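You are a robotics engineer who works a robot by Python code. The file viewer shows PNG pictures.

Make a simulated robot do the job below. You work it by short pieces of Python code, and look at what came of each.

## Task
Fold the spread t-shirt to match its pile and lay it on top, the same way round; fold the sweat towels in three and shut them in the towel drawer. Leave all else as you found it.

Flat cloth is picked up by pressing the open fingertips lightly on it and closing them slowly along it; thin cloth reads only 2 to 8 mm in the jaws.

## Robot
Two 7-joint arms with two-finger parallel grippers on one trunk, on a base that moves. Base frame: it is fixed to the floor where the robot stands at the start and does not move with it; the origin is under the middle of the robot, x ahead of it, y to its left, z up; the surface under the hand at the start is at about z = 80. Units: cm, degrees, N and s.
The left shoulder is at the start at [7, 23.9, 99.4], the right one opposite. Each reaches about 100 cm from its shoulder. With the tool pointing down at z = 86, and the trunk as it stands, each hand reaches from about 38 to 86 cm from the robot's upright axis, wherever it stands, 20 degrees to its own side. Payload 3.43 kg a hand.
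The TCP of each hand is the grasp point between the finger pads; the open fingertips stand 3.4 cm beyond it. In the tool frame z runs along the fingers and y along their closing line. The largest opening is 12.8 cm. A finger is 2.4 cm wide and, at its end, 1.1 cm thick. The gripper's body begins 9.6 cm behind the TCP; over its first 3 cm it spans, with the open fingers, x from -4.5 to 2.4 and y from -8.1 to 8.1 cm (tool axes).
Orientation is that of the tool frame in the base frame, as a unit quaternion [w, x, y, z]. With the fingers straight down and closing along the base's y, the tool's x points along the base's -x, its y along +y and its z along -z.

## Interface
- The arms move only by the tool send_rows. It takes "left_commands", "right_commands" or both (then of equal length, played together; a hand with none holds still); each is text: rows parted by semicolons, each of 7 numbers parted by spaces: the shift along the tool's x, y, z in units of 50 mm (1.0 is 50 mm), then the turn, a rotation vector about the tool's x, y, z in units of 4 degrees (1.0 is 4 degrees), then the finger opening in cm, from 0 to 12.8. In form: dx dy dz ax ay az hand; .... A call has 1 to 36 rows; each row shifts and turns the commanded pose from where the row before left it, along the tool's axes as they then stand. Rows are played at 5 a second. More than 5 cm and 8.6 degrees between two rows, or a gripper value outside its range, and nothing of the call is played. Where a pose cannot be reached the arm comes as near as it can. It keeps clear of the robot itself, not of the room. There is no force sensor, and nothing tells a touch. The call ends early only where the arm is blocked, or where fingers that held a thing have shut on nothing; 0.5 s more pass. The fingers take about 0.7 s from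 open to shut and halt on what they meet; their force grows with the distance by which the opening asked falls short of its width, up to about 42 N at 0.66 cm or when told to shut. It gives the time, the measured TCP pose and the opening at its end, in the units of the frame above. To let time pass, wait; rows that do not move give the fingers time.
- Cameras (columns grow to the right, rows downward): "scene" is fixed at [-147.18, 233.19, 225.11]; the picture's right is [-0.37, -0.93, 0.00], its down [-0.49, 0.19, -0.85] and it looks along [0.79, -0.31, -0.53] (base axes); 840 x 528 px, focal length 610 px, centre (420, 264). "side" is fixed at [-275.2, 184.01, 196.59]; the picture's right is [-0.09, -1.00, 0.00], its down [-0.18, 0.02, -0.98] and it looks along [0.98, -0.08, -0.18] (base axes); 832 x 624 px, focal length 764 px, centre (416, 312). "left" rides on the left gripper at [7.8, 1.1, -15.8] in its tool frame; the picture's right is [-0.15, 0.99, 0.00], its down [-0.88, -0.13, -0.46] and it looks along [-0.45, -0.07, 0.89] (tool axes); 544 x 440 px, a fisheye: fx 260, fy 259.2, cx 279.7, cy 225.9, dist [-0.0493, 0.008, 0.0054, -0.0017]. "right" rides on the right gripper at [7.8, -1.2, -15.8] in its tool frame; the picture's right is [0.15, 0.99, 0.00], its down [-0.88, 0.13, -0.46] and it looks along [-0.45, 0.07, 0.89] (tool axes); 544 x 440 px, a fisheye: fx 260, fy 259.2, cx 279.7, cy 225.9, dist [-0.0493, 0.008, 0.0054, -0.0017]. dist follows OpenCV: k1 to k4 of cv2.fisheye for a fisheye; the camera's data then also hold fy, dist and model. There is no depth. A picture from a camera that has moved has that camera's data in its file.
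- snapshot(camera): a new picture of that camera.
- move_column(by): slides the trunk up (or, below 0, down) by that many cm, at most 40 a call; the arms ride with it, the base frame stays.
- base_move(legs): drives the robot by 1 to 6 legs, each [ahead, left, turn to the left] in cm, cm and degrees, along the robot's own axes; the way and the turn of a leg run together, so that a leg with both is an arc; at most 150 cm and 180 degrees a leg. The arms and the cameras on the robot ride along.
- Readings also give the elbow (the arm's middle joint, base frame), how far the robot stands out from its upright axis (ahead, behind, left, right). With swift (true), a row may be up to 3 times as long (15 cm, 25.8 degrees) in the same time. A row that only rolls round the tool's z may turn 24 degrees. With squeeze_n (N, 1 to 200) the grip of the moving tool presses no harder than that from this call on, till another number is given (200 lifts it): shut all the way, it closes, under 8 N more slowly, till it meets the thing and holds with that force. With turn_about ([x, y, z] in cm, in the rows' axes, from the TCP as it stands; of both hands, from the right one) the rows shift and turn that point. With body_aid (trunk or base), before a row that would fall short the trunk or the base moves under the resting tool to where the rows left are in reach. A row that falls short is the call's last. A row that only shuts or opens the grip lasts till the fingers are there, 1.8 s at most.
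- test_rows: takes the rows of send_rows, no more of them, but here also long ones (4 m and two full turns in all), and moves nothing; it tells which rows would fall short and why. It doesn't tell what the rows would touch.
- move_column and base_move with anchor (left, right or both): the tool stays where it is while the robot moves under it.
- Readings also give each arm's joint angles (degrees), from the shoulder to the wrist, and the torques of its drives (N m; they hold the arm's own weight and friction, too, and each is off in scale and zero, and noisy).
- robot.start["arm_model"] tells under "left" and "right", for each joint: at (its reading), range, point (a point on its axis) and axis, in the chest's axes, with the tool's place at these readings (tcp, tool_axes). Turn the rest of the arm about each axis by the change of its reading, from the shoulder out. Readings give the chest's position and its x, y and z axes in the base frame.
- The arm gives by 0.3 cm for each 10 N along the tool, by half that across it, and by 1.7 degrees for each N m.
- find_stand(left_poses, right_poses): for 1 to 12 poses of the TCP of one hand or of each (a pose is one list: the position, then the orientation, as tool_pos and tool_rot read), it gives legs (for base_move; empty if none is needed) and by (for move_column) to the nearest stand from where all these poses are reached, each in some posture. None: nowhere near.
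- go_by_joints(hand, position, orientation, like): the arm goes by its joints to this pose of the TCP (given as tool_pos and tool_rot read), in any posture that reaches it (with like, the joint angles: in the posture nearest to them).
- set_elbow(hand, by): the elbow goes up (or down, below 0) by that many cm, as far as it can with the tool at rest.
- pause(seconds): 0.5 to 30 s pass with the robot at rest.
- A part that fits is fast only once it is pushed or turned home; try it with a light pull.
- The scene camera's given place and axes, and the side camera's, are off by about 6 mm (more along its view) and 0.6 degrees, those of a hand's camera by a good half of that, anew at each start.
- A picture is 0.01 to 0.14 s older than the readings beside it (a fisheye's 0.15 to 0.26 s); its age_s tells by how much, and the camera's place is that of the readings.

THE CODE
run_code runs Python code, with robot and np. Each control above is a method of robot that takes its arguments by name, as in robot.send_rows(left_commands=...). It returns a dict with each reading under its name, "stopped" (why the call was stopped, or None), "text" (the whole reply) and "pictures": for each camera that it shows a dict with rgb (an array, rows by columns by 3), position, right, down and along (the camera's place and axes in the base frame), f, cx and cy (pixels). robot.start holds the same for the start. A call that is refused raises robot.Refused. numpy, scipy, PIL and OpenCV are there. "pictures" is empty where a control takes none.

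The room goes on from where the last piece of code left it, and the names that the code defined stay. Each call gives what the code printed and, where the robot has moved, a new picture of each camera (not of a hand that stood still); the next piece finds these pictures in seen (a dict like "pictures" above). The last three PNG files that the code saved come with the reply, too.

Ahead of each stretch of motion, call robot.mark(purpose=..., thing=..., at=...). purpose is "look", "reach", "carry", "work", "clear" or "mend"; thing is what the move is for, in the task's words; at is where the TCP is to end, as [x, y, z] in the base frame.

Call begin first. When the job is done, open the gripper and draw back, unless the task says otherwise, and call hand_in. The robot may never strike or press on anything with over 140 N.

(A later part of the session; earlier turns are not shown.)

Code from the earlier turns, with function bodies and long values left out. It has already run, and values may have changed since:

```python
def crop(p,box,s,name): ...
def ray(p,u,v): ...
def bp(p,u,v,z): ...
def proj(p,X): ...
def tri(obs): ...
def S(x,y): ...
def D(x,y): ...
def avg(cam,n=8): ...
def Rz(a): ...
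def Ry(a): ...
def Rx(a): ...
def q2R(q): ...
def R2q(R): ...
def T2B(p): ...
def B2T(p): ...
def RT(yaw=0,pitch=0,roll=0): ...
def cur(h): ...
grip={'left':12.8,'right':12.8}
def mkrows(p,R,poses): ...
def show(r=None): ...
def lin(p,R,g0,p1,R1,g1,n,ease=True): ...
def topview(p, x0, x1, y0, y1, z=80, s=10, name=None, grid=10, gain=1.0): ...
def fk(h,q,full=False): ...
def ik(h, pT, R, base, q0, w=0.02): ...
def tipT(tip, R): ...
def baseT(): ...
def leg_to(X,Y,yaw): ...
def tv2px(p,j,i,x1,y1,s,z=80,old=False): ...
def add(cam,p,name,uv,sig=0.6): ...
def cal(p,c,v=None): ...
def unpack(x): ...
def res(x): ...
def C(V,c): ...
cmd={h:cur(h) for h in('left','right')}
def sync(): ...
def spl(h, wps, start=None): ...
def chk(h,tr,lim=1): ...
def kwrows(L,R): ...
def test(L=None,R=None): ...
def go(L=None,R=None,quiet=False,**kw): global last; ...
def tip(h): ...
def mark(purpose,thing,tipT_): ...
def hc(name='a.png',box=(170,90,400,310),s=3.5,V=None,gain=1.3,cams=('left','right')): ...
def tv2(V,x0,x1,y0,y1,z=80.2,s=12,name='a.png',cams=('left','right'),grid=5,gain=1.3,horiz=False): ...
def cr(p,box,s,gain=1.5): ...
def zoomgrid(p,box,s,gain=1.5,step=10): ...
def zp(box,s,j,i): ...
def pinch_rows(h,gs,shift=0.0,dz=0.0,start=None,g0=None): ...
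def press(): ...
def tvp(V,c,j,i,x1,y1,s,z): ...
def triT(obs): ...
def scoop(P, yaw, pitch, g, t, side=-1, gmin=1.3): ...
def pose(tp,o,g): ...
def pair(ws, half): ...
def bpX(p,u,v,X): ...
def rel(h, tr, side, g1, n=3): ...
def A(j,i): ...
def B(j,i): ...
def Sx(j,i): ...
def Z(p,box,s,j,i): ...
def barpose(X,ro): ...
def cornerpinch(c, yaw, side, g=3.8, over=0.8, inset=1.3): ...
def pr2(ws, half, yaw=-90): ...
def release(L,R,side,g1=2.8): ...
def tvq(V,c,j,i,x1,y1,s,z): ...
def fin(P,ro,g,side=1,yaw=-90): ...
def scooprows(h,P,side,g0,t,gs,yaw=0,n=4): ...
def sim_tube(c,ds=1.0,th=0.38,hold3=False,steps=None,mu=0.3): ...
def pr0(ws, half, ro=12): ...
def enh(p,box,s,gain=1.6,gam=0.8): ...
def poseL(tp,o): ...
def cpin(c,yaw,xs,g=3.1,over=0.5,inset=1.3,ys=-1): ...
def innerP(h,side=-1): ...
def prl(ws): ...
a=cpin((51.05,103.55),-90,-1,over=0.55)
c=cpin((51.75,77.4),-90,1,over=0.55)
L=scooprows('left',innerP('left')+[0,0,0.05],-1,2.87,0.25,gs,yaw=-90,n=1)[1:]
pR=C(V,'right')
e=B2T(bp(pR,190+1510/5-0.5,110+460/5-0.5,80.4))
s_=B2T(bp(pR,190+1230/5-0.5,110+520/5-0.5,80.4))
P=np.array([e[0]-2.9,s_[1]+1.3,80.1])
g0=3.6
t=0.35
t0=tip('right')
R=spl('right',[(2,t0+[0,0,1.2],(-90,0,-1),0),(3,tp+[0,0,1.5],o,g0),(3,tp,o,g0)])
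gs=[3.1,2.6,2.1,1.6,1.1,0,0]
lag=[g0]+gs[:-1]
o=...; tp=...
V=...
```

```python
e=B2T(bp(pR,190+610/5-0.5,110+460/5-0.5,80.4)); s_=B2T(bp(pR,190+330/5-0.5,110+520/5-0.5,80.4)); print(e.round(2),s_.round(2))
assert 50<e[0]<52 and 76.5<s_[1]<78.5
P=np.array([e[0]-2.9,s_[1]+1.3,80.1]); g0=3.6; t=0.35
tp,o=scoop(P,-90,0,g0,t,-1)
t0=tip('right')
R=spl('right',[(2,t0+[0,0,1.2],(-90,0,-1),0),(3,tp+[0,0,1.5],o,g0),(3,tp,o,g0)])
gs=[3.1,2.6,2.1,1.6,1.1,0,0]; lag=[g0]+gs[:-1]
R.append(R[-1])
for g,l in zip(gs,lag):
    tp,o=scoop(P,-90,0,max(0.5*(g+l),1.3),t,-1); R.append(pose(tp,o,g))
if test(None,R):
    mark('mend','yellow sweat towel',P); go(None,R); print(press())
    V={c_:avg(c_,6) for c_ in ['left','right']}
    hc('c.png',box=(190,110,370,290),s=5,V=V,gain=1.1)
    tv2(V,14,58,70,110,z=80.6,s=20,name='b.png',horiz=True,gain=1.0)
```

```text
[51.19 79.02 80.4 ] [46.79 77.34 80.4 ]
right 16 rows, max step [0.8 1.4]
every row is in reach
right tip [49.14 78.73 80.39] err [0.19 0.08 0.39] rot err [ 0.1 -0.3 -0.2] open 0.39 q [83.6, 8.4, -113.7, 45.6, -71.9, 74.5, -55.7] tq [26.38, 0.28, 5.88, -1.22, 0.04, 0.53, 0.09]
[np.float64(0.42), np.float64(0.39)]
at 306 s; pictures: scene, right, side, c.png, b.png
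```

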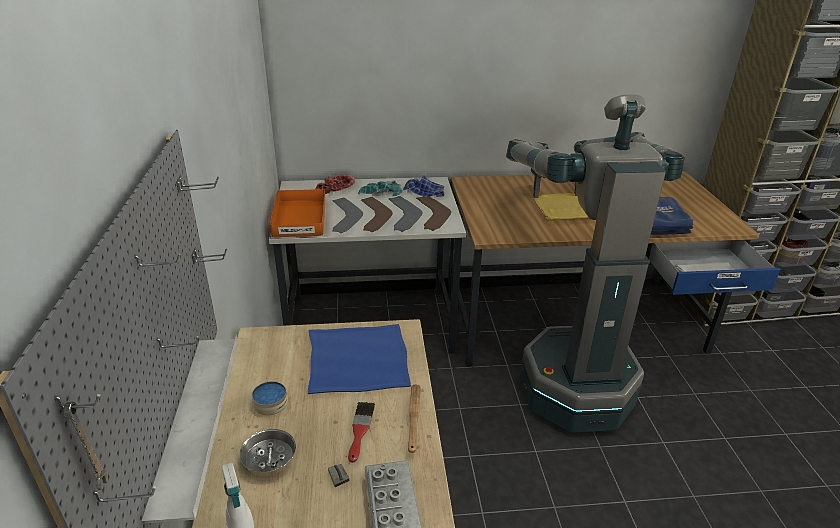

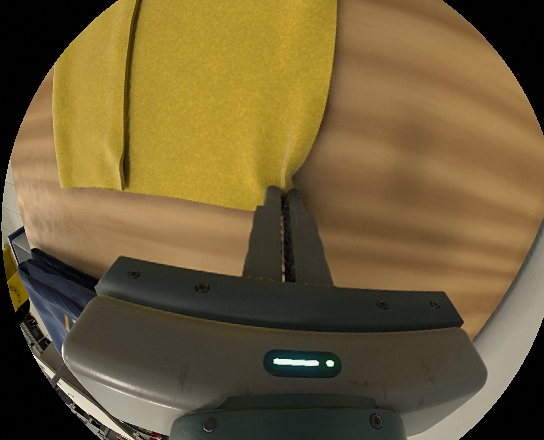

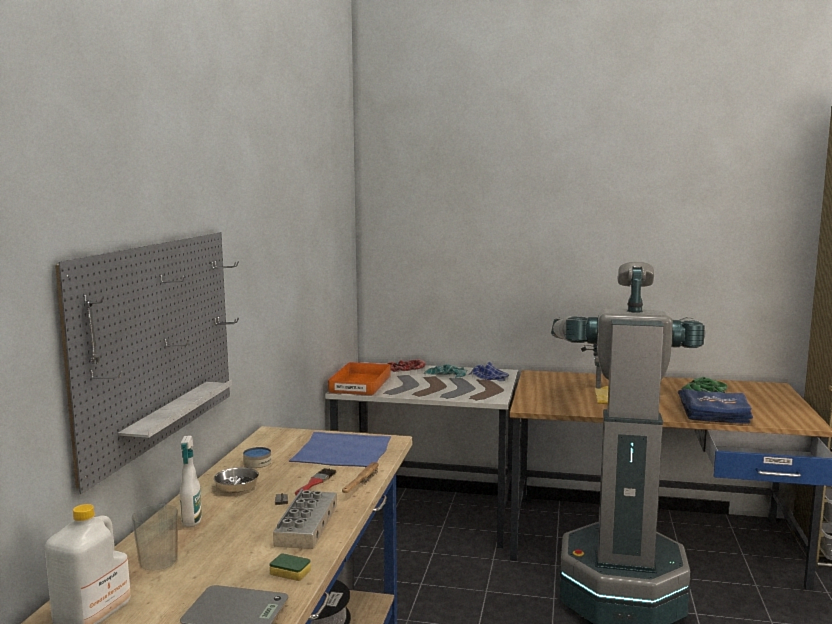

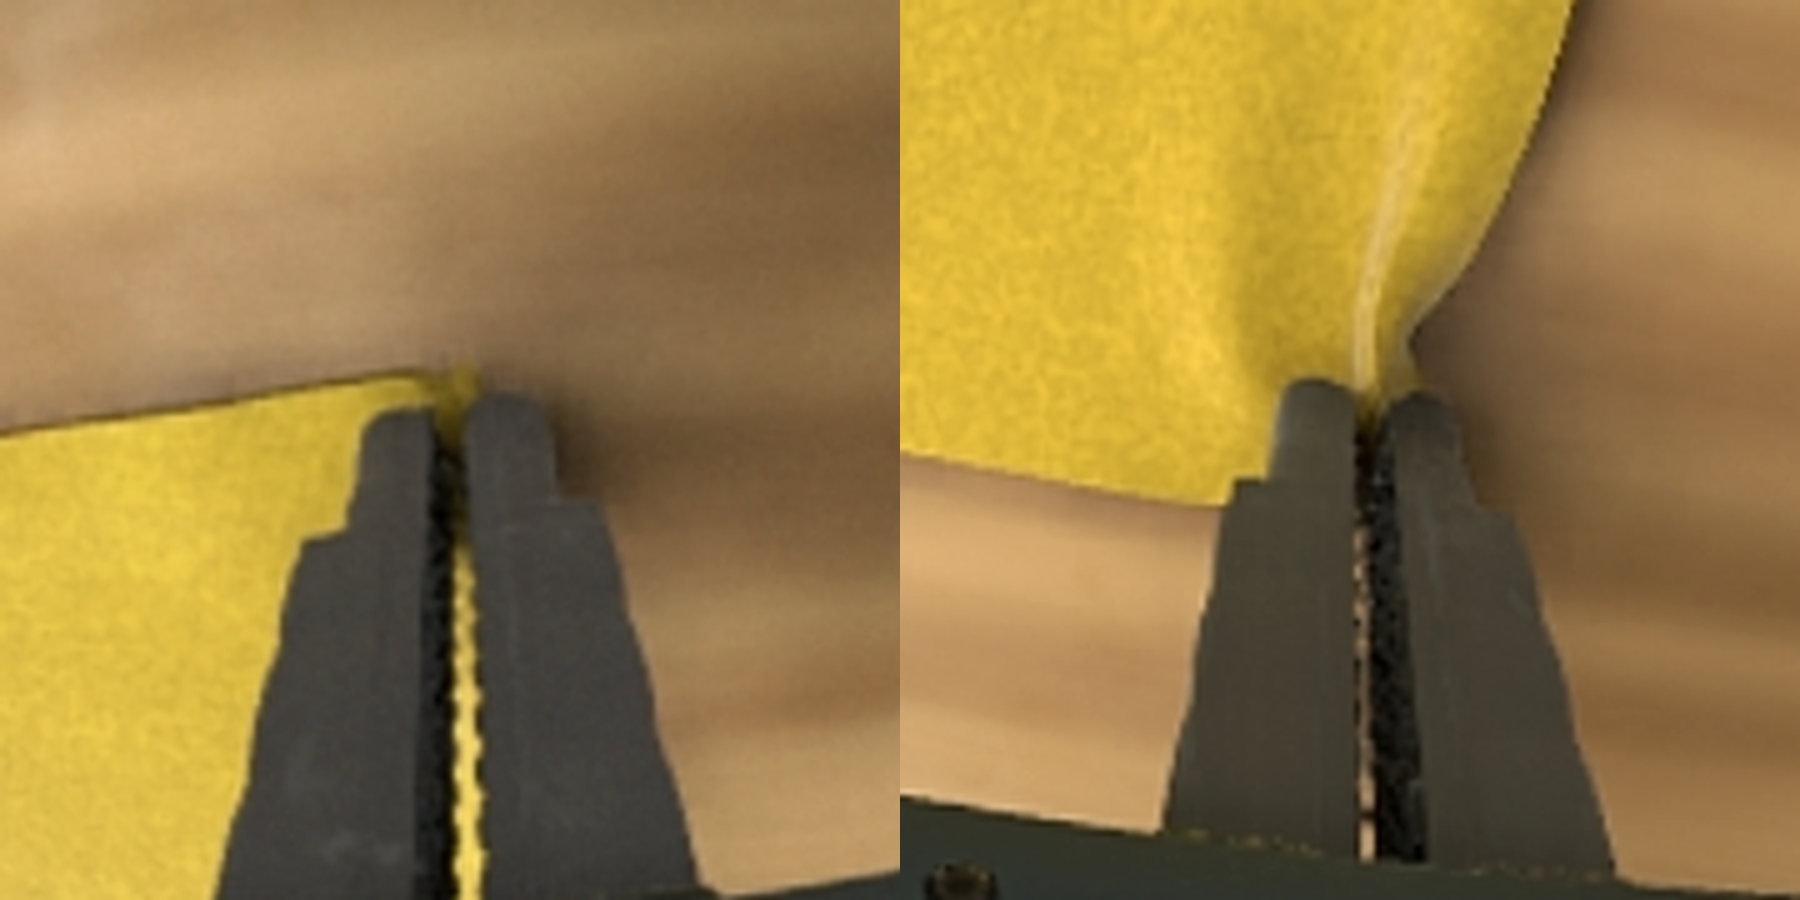

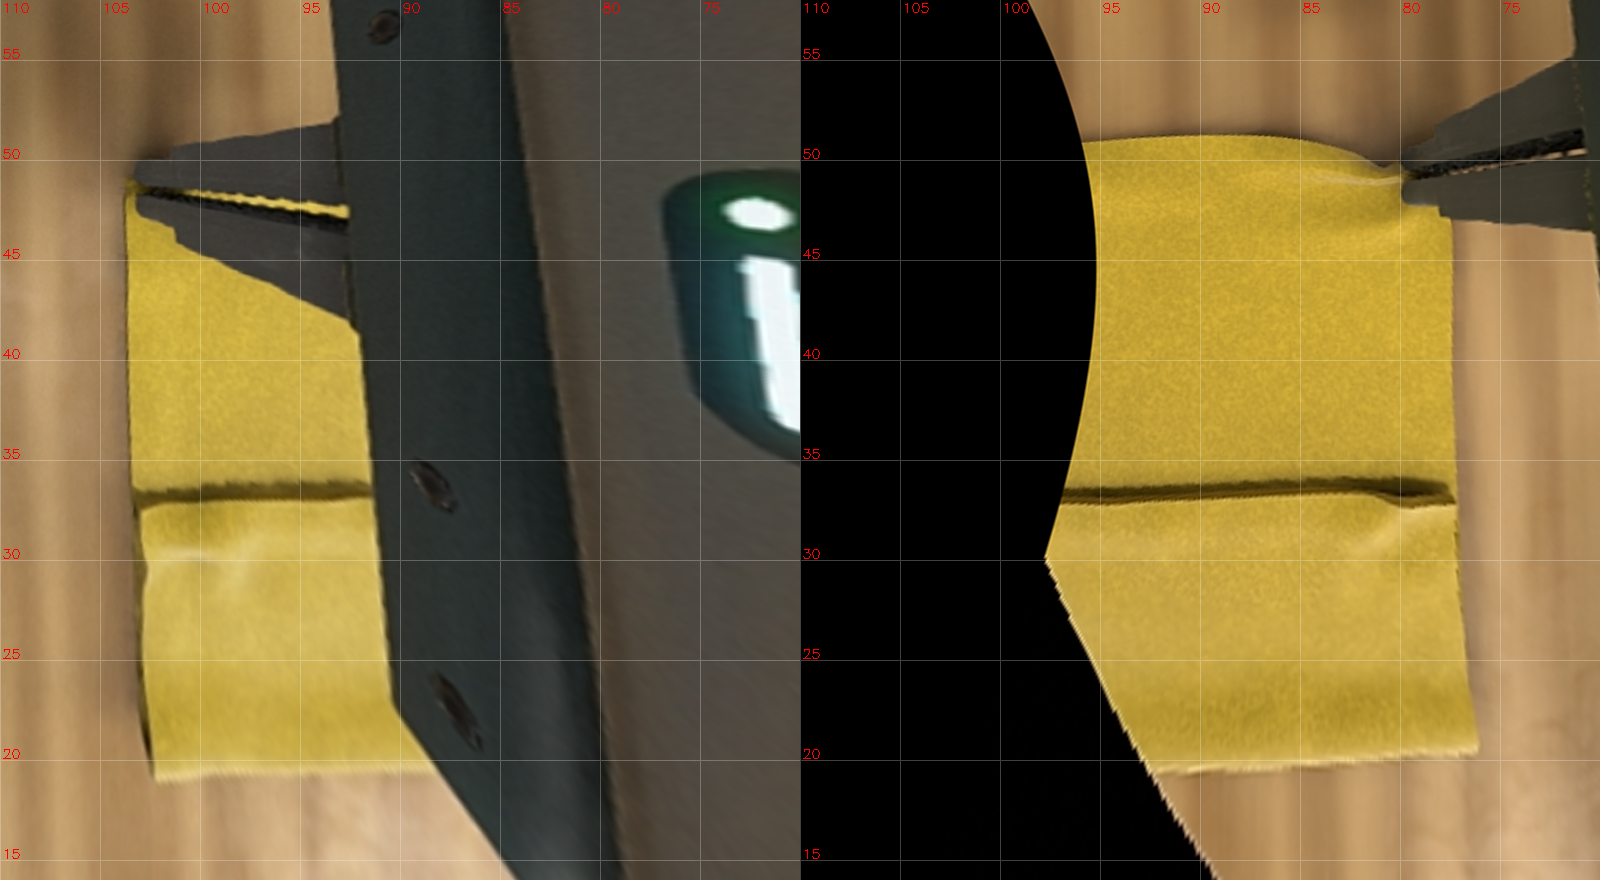

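```python
def fold2(h,x0,y0,x1,y1):
    xm=(x0+x1)/2; f=lambda s:(x0+(x1-x0)*s,y0+(y1-y0)*s)
    return spl(h,[(4,(*f(0.16),85.5),(-90,0,2),0),(4,(*f(0.47),89.6),(-90,0,18),0),(4,(*f(0.8),87.0),(-90,0,34),0),(4,(*f(1),83.0),(-90,0,42),0)])
L=fold2('left',48.1,102.2,22.7,101.4);R=fold2('right',49.0,78.75,23.8,78.1)
if test(L,R):
    mark('work','yellow sweat towel',(23.8,78.1,83)); go(L,R)
    V={c_:avg(c_,6) for c_ in ['left','right','scene']}
    hc('c.png',box=(150,60,450,290),s=3,V=V,gain=1.1)
    tv2(V,12,44,70,110,z=81.3,s=22,name='b.png',horiz=True,gain=1.0)
```

```text
left 16 rows, max step [2.5 4.3]
right 16 rows, max step [2.5 4.3]
every row is in reach
left tip [ 22.81 101.44  82.98] err [ 0.12  0.04 -0.02] rot err [-0.2  0.2  0.1] open 0.37 q [72.3, 25.4, -122.4, 140.1, 13.4, -103.1, 33.3] tq [19.89, 0.33, 5.21, 4.6, -0.75, -0.51, -0.08]
right tip [23.74 78.07 82.96] err [-0.06 -0.03 -0.05] rot err [-0.2  0.   0.1] open 0.38 q [81.5, 21.5, -132.7, 139.4, -164.1, 97.5, 42.6] tq [21.69, 1.33, 6.71, 4.39, -0.78, 0.79, 0.14]
at 310 s; pictures: scene, right, left, side, c.png, b.png
```

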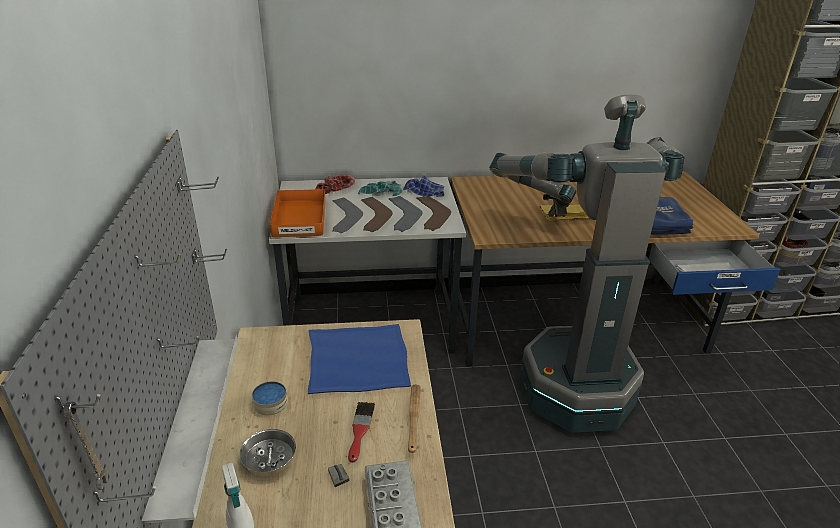

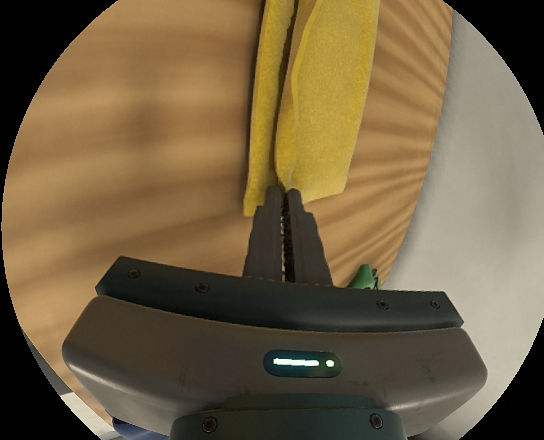

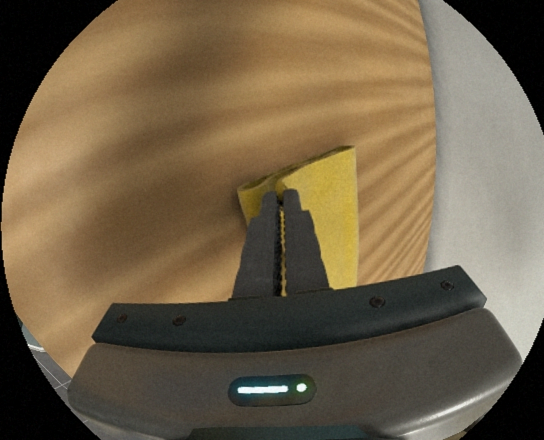

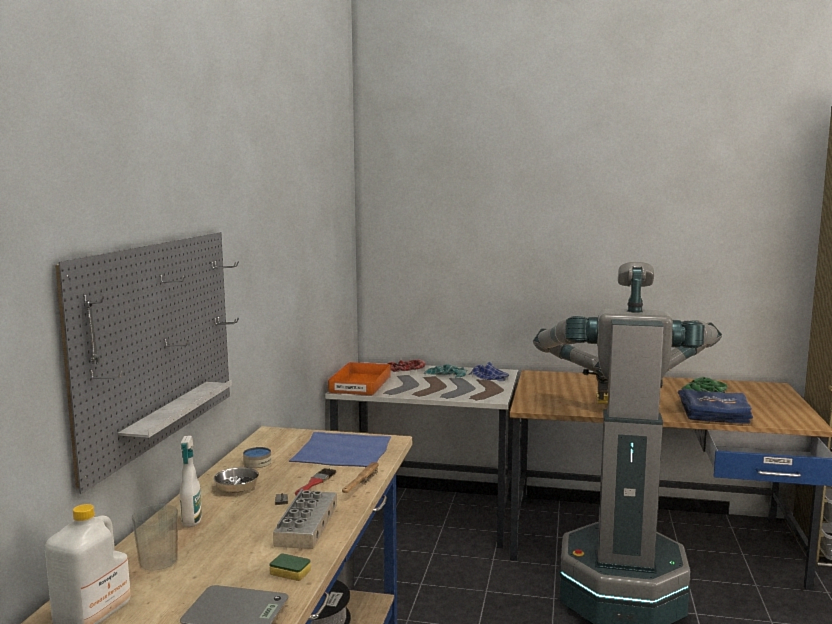

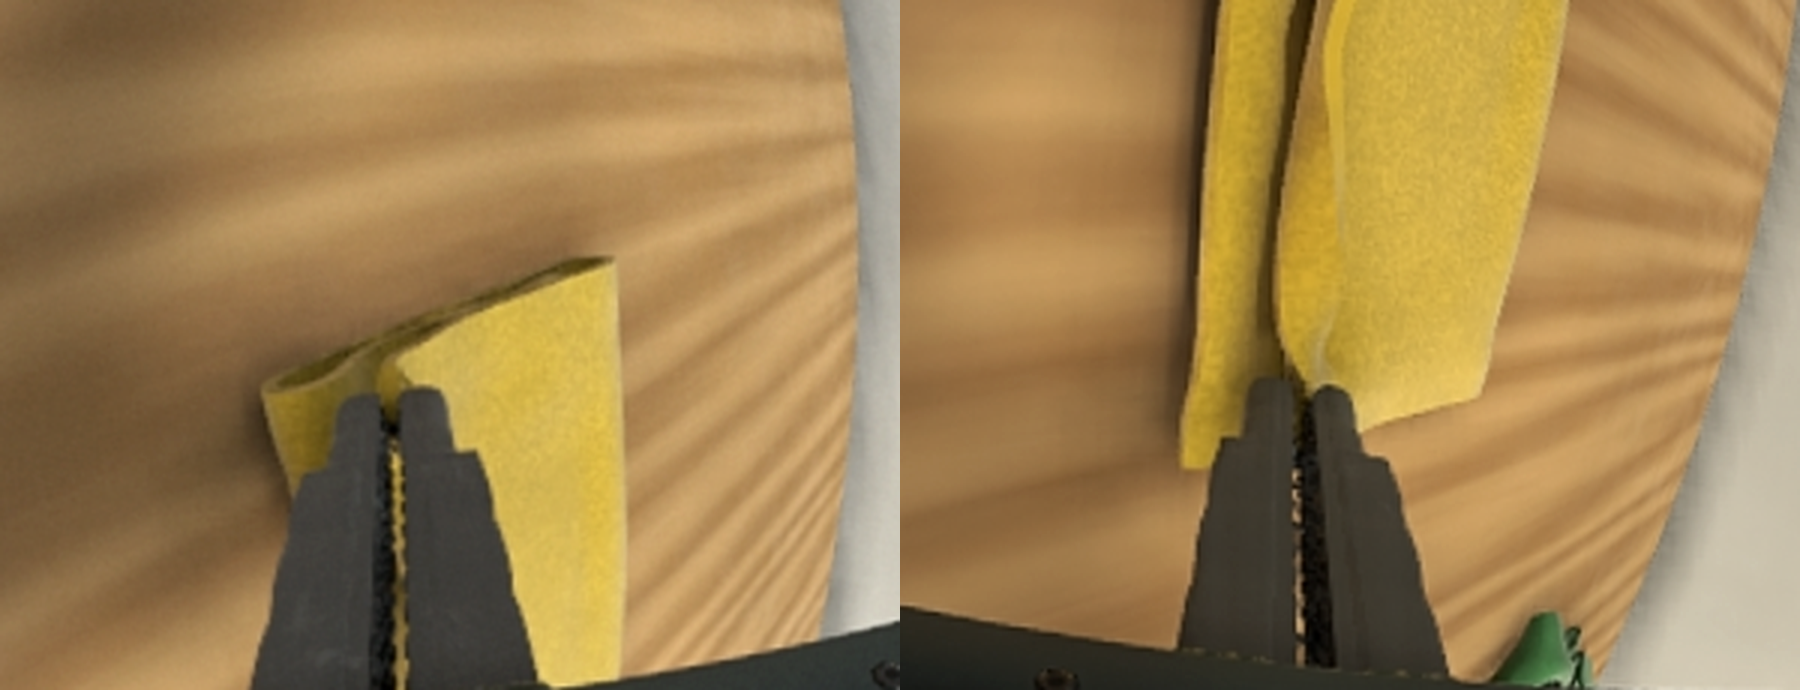

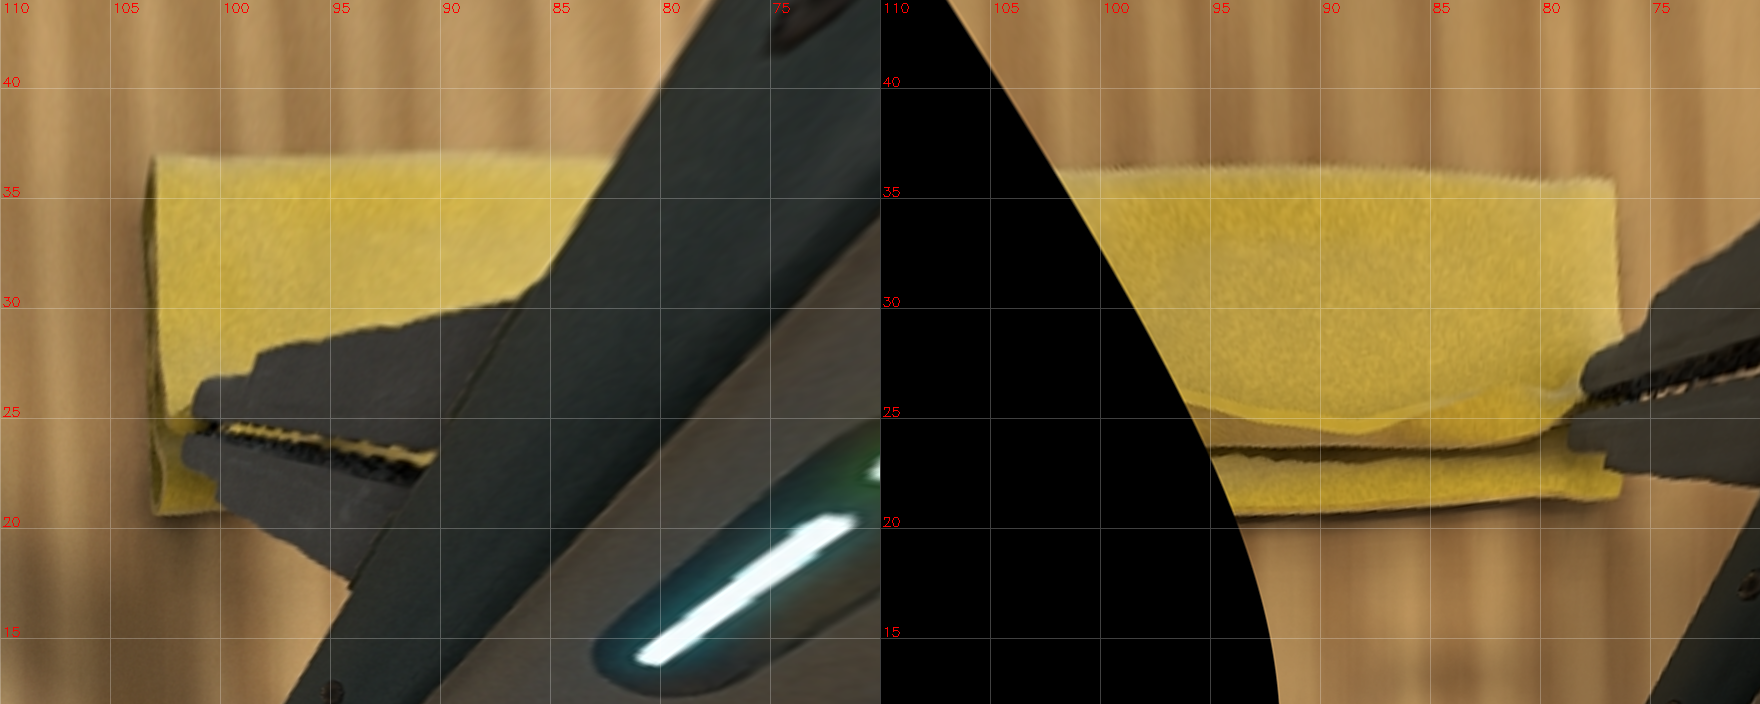

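```python
L0=[(cmd['left'][0],cmd['left'][1],0)];R0_=[(cmd['right'][0],cmd['right'][1],0)]
L1,R1,tl,tr_=release(L0,R0_,-1,2.6)
grip['left']=grip['right']=2.6
L=L1+spl('left',[(4,tl+[-3.6,0,0.3],(-90,0,32),2.6),(3,tl+[-4.2,0,3.0],(-84,0,20),3.0)],start=L1[-1][:2])
R=R1+spl('right',[(4,tr_+[-3.6,0,0.3],(-90,0,32),2.6),(3,tr_+[-4.2,0,3.0],(-84,0,20),3.0)],start=R1[-1][:2])
if test(L,R):
    mark('clear','yellow sweat towel',tr_+[-4.2,0,3]); go(L,R)
    V={c_:avg(c_,6) for c_ in ['left','right','scene']}
    hc('c.png',box=(150,30,450,290),s=3,V=V,gain=1.1)
    tv2(V,12,44,70,110,z=81.3,s=22,name='b.png',horiz=True,gain=1.0)
```

```text
left 10 rows, max step [1.3 5.4]
right 10 rows, max step [1.3 5.4]
every row is in reach
left tip [ 19.3  101.47  86.55] err [ 0.1   0.06 -0.08] rot err [ 0.2  0.  -0.1] open 3.0 q [79.6, 28.5, -107.5, 141.0, 49.6, -94.2, 31.8] tq [22.41, -0.64, 6.89, 2.92, -0.47, -0.24, -0.12]
right tip [20.28 78.06 86.64] err [-0.01 -0.02  0.01] rot err [-0.1  0.4 -0.1] open 2.88 q [94.7, 27.6, -124.8, 141.2, -133.0, 75.2, 27.2] tq [22.27, 0.43, 7.84, 2.66, -0.55, 0.36, 0.11]
at 313 s; pictures: scene, right, left, side, c.png, b.png
```

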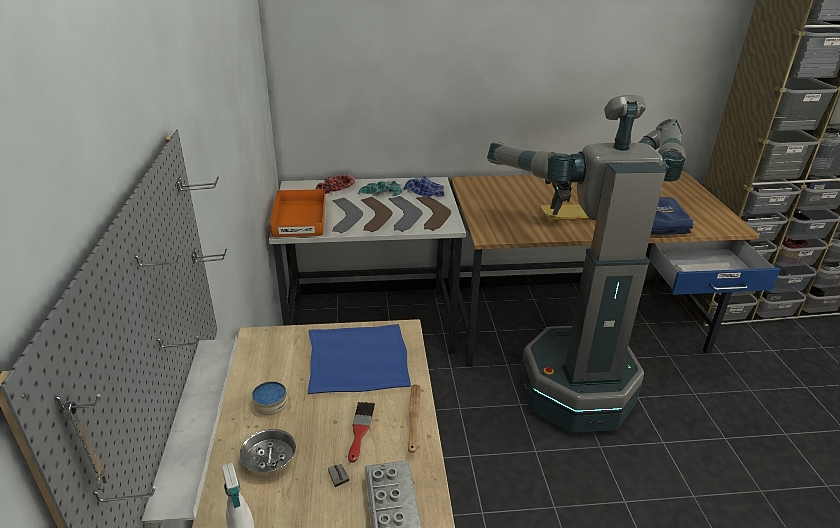

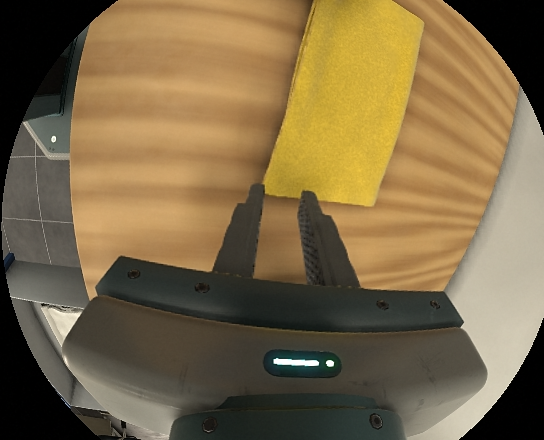

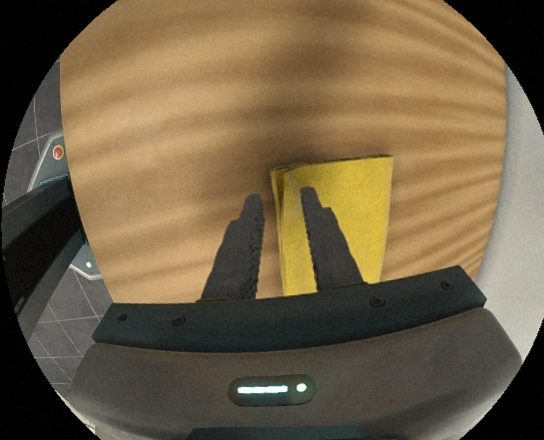

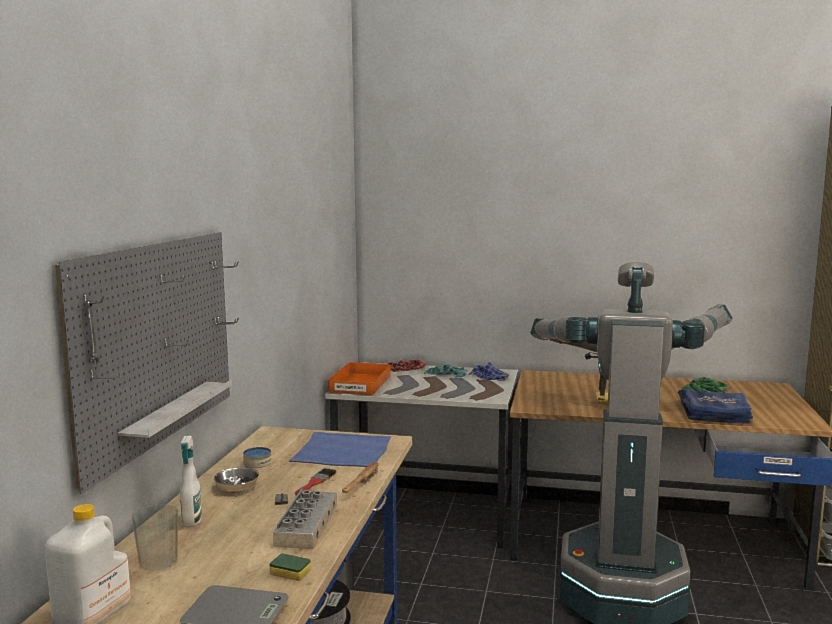

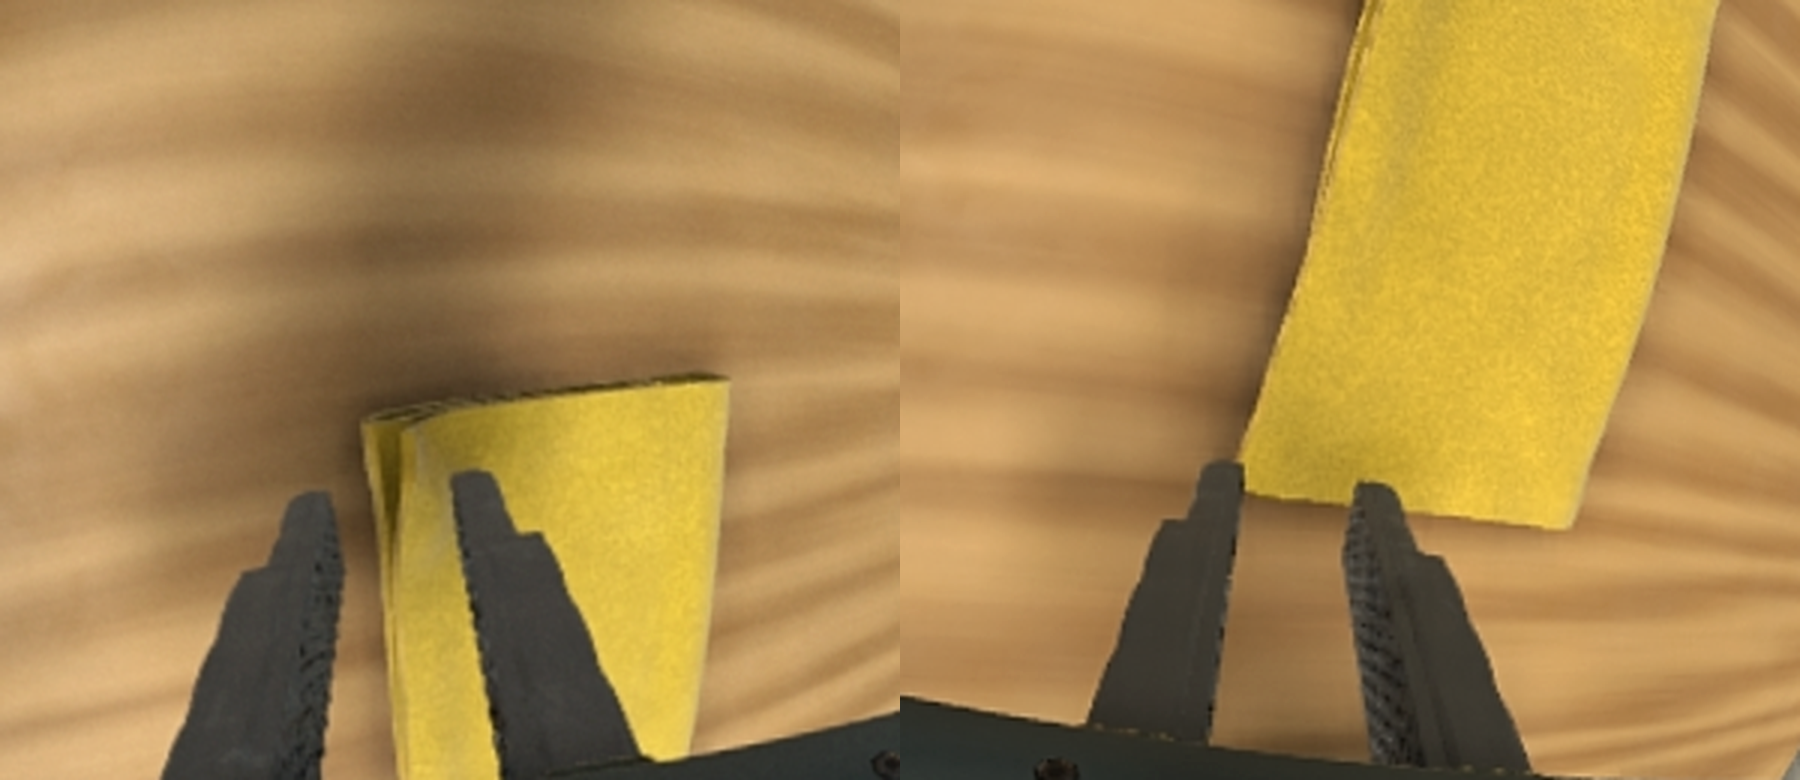

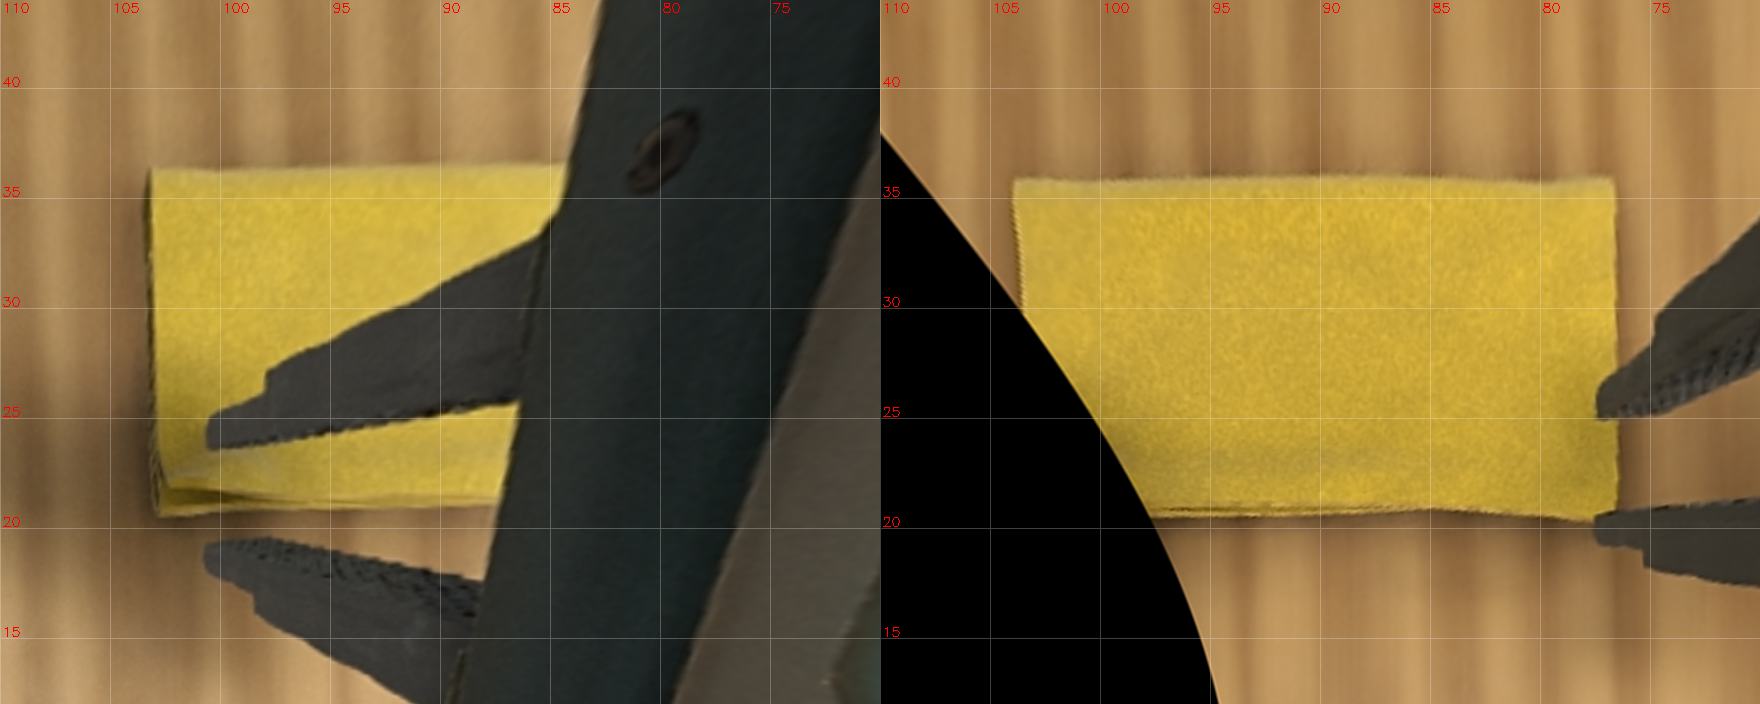

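```python
PL=np.array([28.3,100.4,80.85]);PR=np.array([28.3,79.3,80.85]);tS=0.75;g0=3.9
tl,ol=scoop(PL,0,0,g0,tS,-1);tr_,or_=scoop(PR,0,0,g0,tS,1)
L=spl('left',[(7,(24,102,86),(-43,0,6),3.6),(8,tl+[0,0,2.2],ol,g0)])
R=spl('right',[(7,(24.5,77.6,86),(-43,0,13),3.6),(8,tr_+[0,0,2.2],or_,g0)])
if test(L,R):
    mark('reach','yellow sweat towel',tr_); go(L,R)
V={c:avg(c,6) for c in ['left','right']}
tv2(V,15,42,68,112,z=81.0,s=20,name='b.png',horiz=True,gain=1.0)
hc('c.png',box=(200,80,360,290),s=5,V=V,gain=1.1)
```

```text
left 15 rows, max step [1.  7.5]
right 15 rows, max step [0.9 7.2]
every row is in reach
left tip [ 28.4  102.39  82.64] err [ 0.1   0.05 -0.12] rot err [0.2 0.  0. ] open 3.9 q [68.1, 38.2, -86.7, 113.0, 72.2, -78.9, 74.8] tq [24.4, 0.96, 8.45, 2.97, -0.01, 0.29, -0.02]
right tip [28.2  77.31 82.74] err [-0.09 -0.06 -0.02] rot err [-0.   0.2  0.1] open 3.78 q [96.4, 32.0, -125.6, 113.0, -96.4, 49.8, -100.0] tq [24.59, -0.69, 9.04, 0.21, -0.21, 0.06, 0.09]
at 317 s; pictures: scene, right, left, side, b.png, c.png
```

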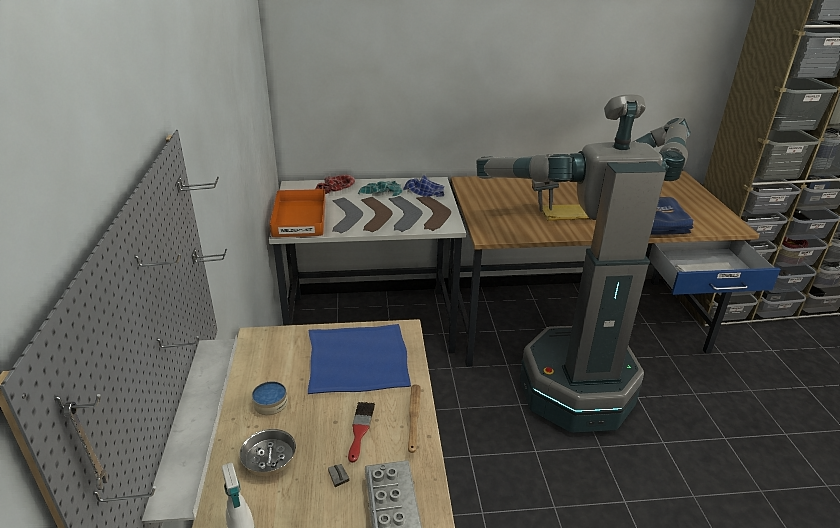

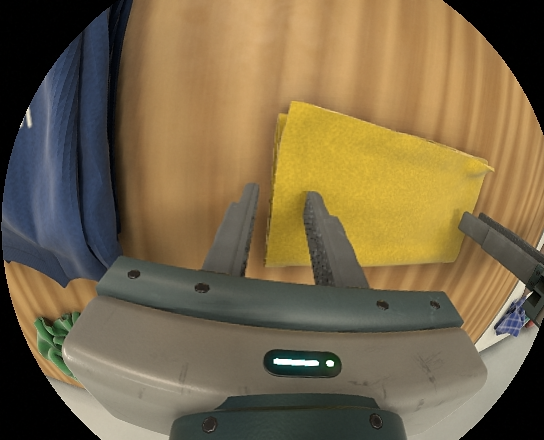

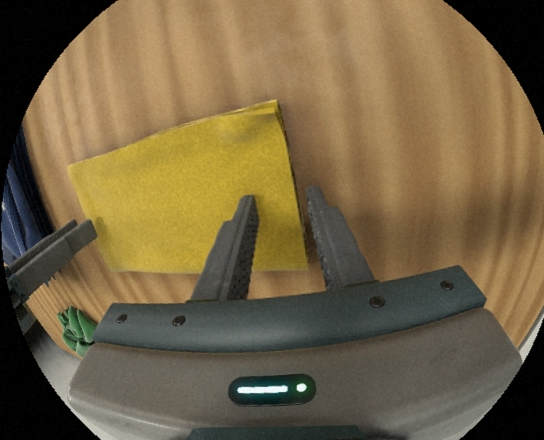

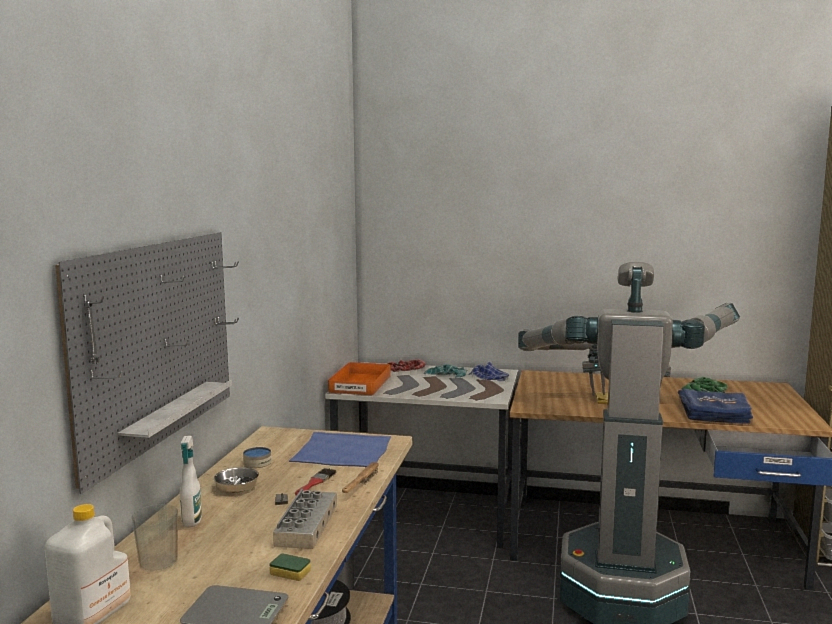

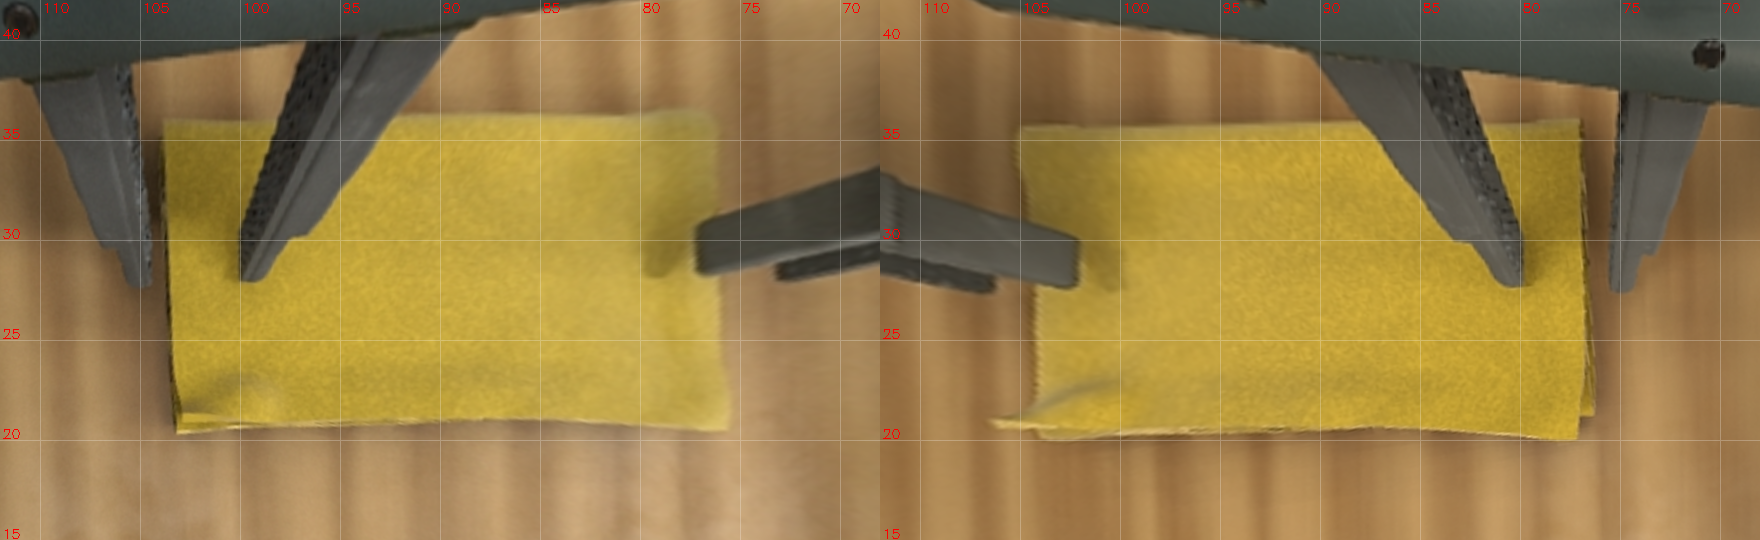

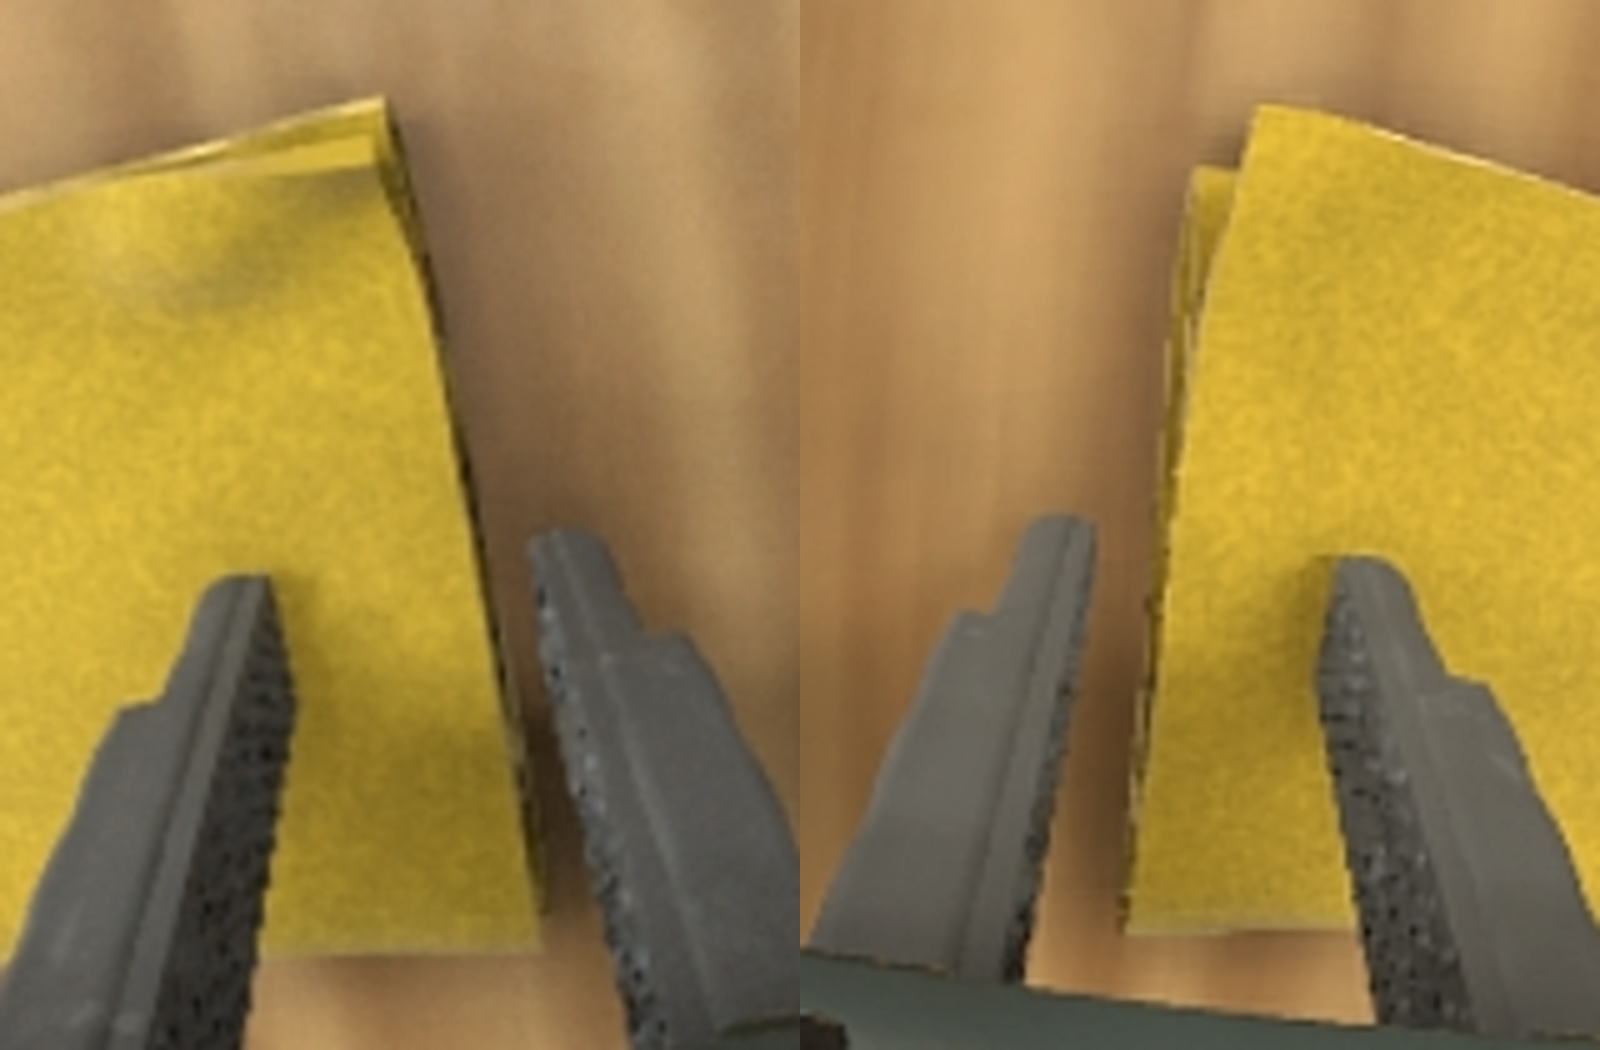

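```python
PL=np.array([28.0,100.45,80.85]);PR=np.array([28.3,79.5,80.85])
gs=[3.4,2.9,2.4,1.9,1.4,0,0]
L=scooprows('left',PL,-1,g0,tS,gs);R=scooprows('right',PR,1,g0,tS,gs)
if test(L,R):
    mark('reach','yellow sweat towel',PR); ok=go(L,R); print(press())
V={c:avg(c,4) for c in ['left','right']}
hc('a.png',box=(20,60,540,320),s=1.8,V=V,gain=1.1)
hc('b.png',box=(200,100,360,280),s=5,V=V,gain=1.1)
```

```text
left 12 rows, max step [0.7 2.5]
right 12 rows, max step [0.7 2.5]
every row is in reach
left tip [ 28.15 101.23  80.83] err [0.14 0.14 0.19] rot err [ 0.3 -0.3 -0.1] open 0.77 q [63.0, 41.6, -84.2, 112.2, 72.6, -69.2, 69.2] tq [19.17, 1.87, 6.73, 2.69, 0.16, 0.45, -0.12]
right tip [28.35 78.74 80.95] err [ 0.04 -0.12  0.31] rot err [-0.4 -0.  -0. ] open 0.65 q [91.5, 36.1, -123.5, 111.4, -96.8, 42.0, -105.5] tq [19.51, -0.45, 7.34, 1.28, 0.23, 0.05, 0.13]
[np.float64(0.19), np.float64(0.31)]
at 319 s; pictures: scene, right, left, side, a.png, b.png
```

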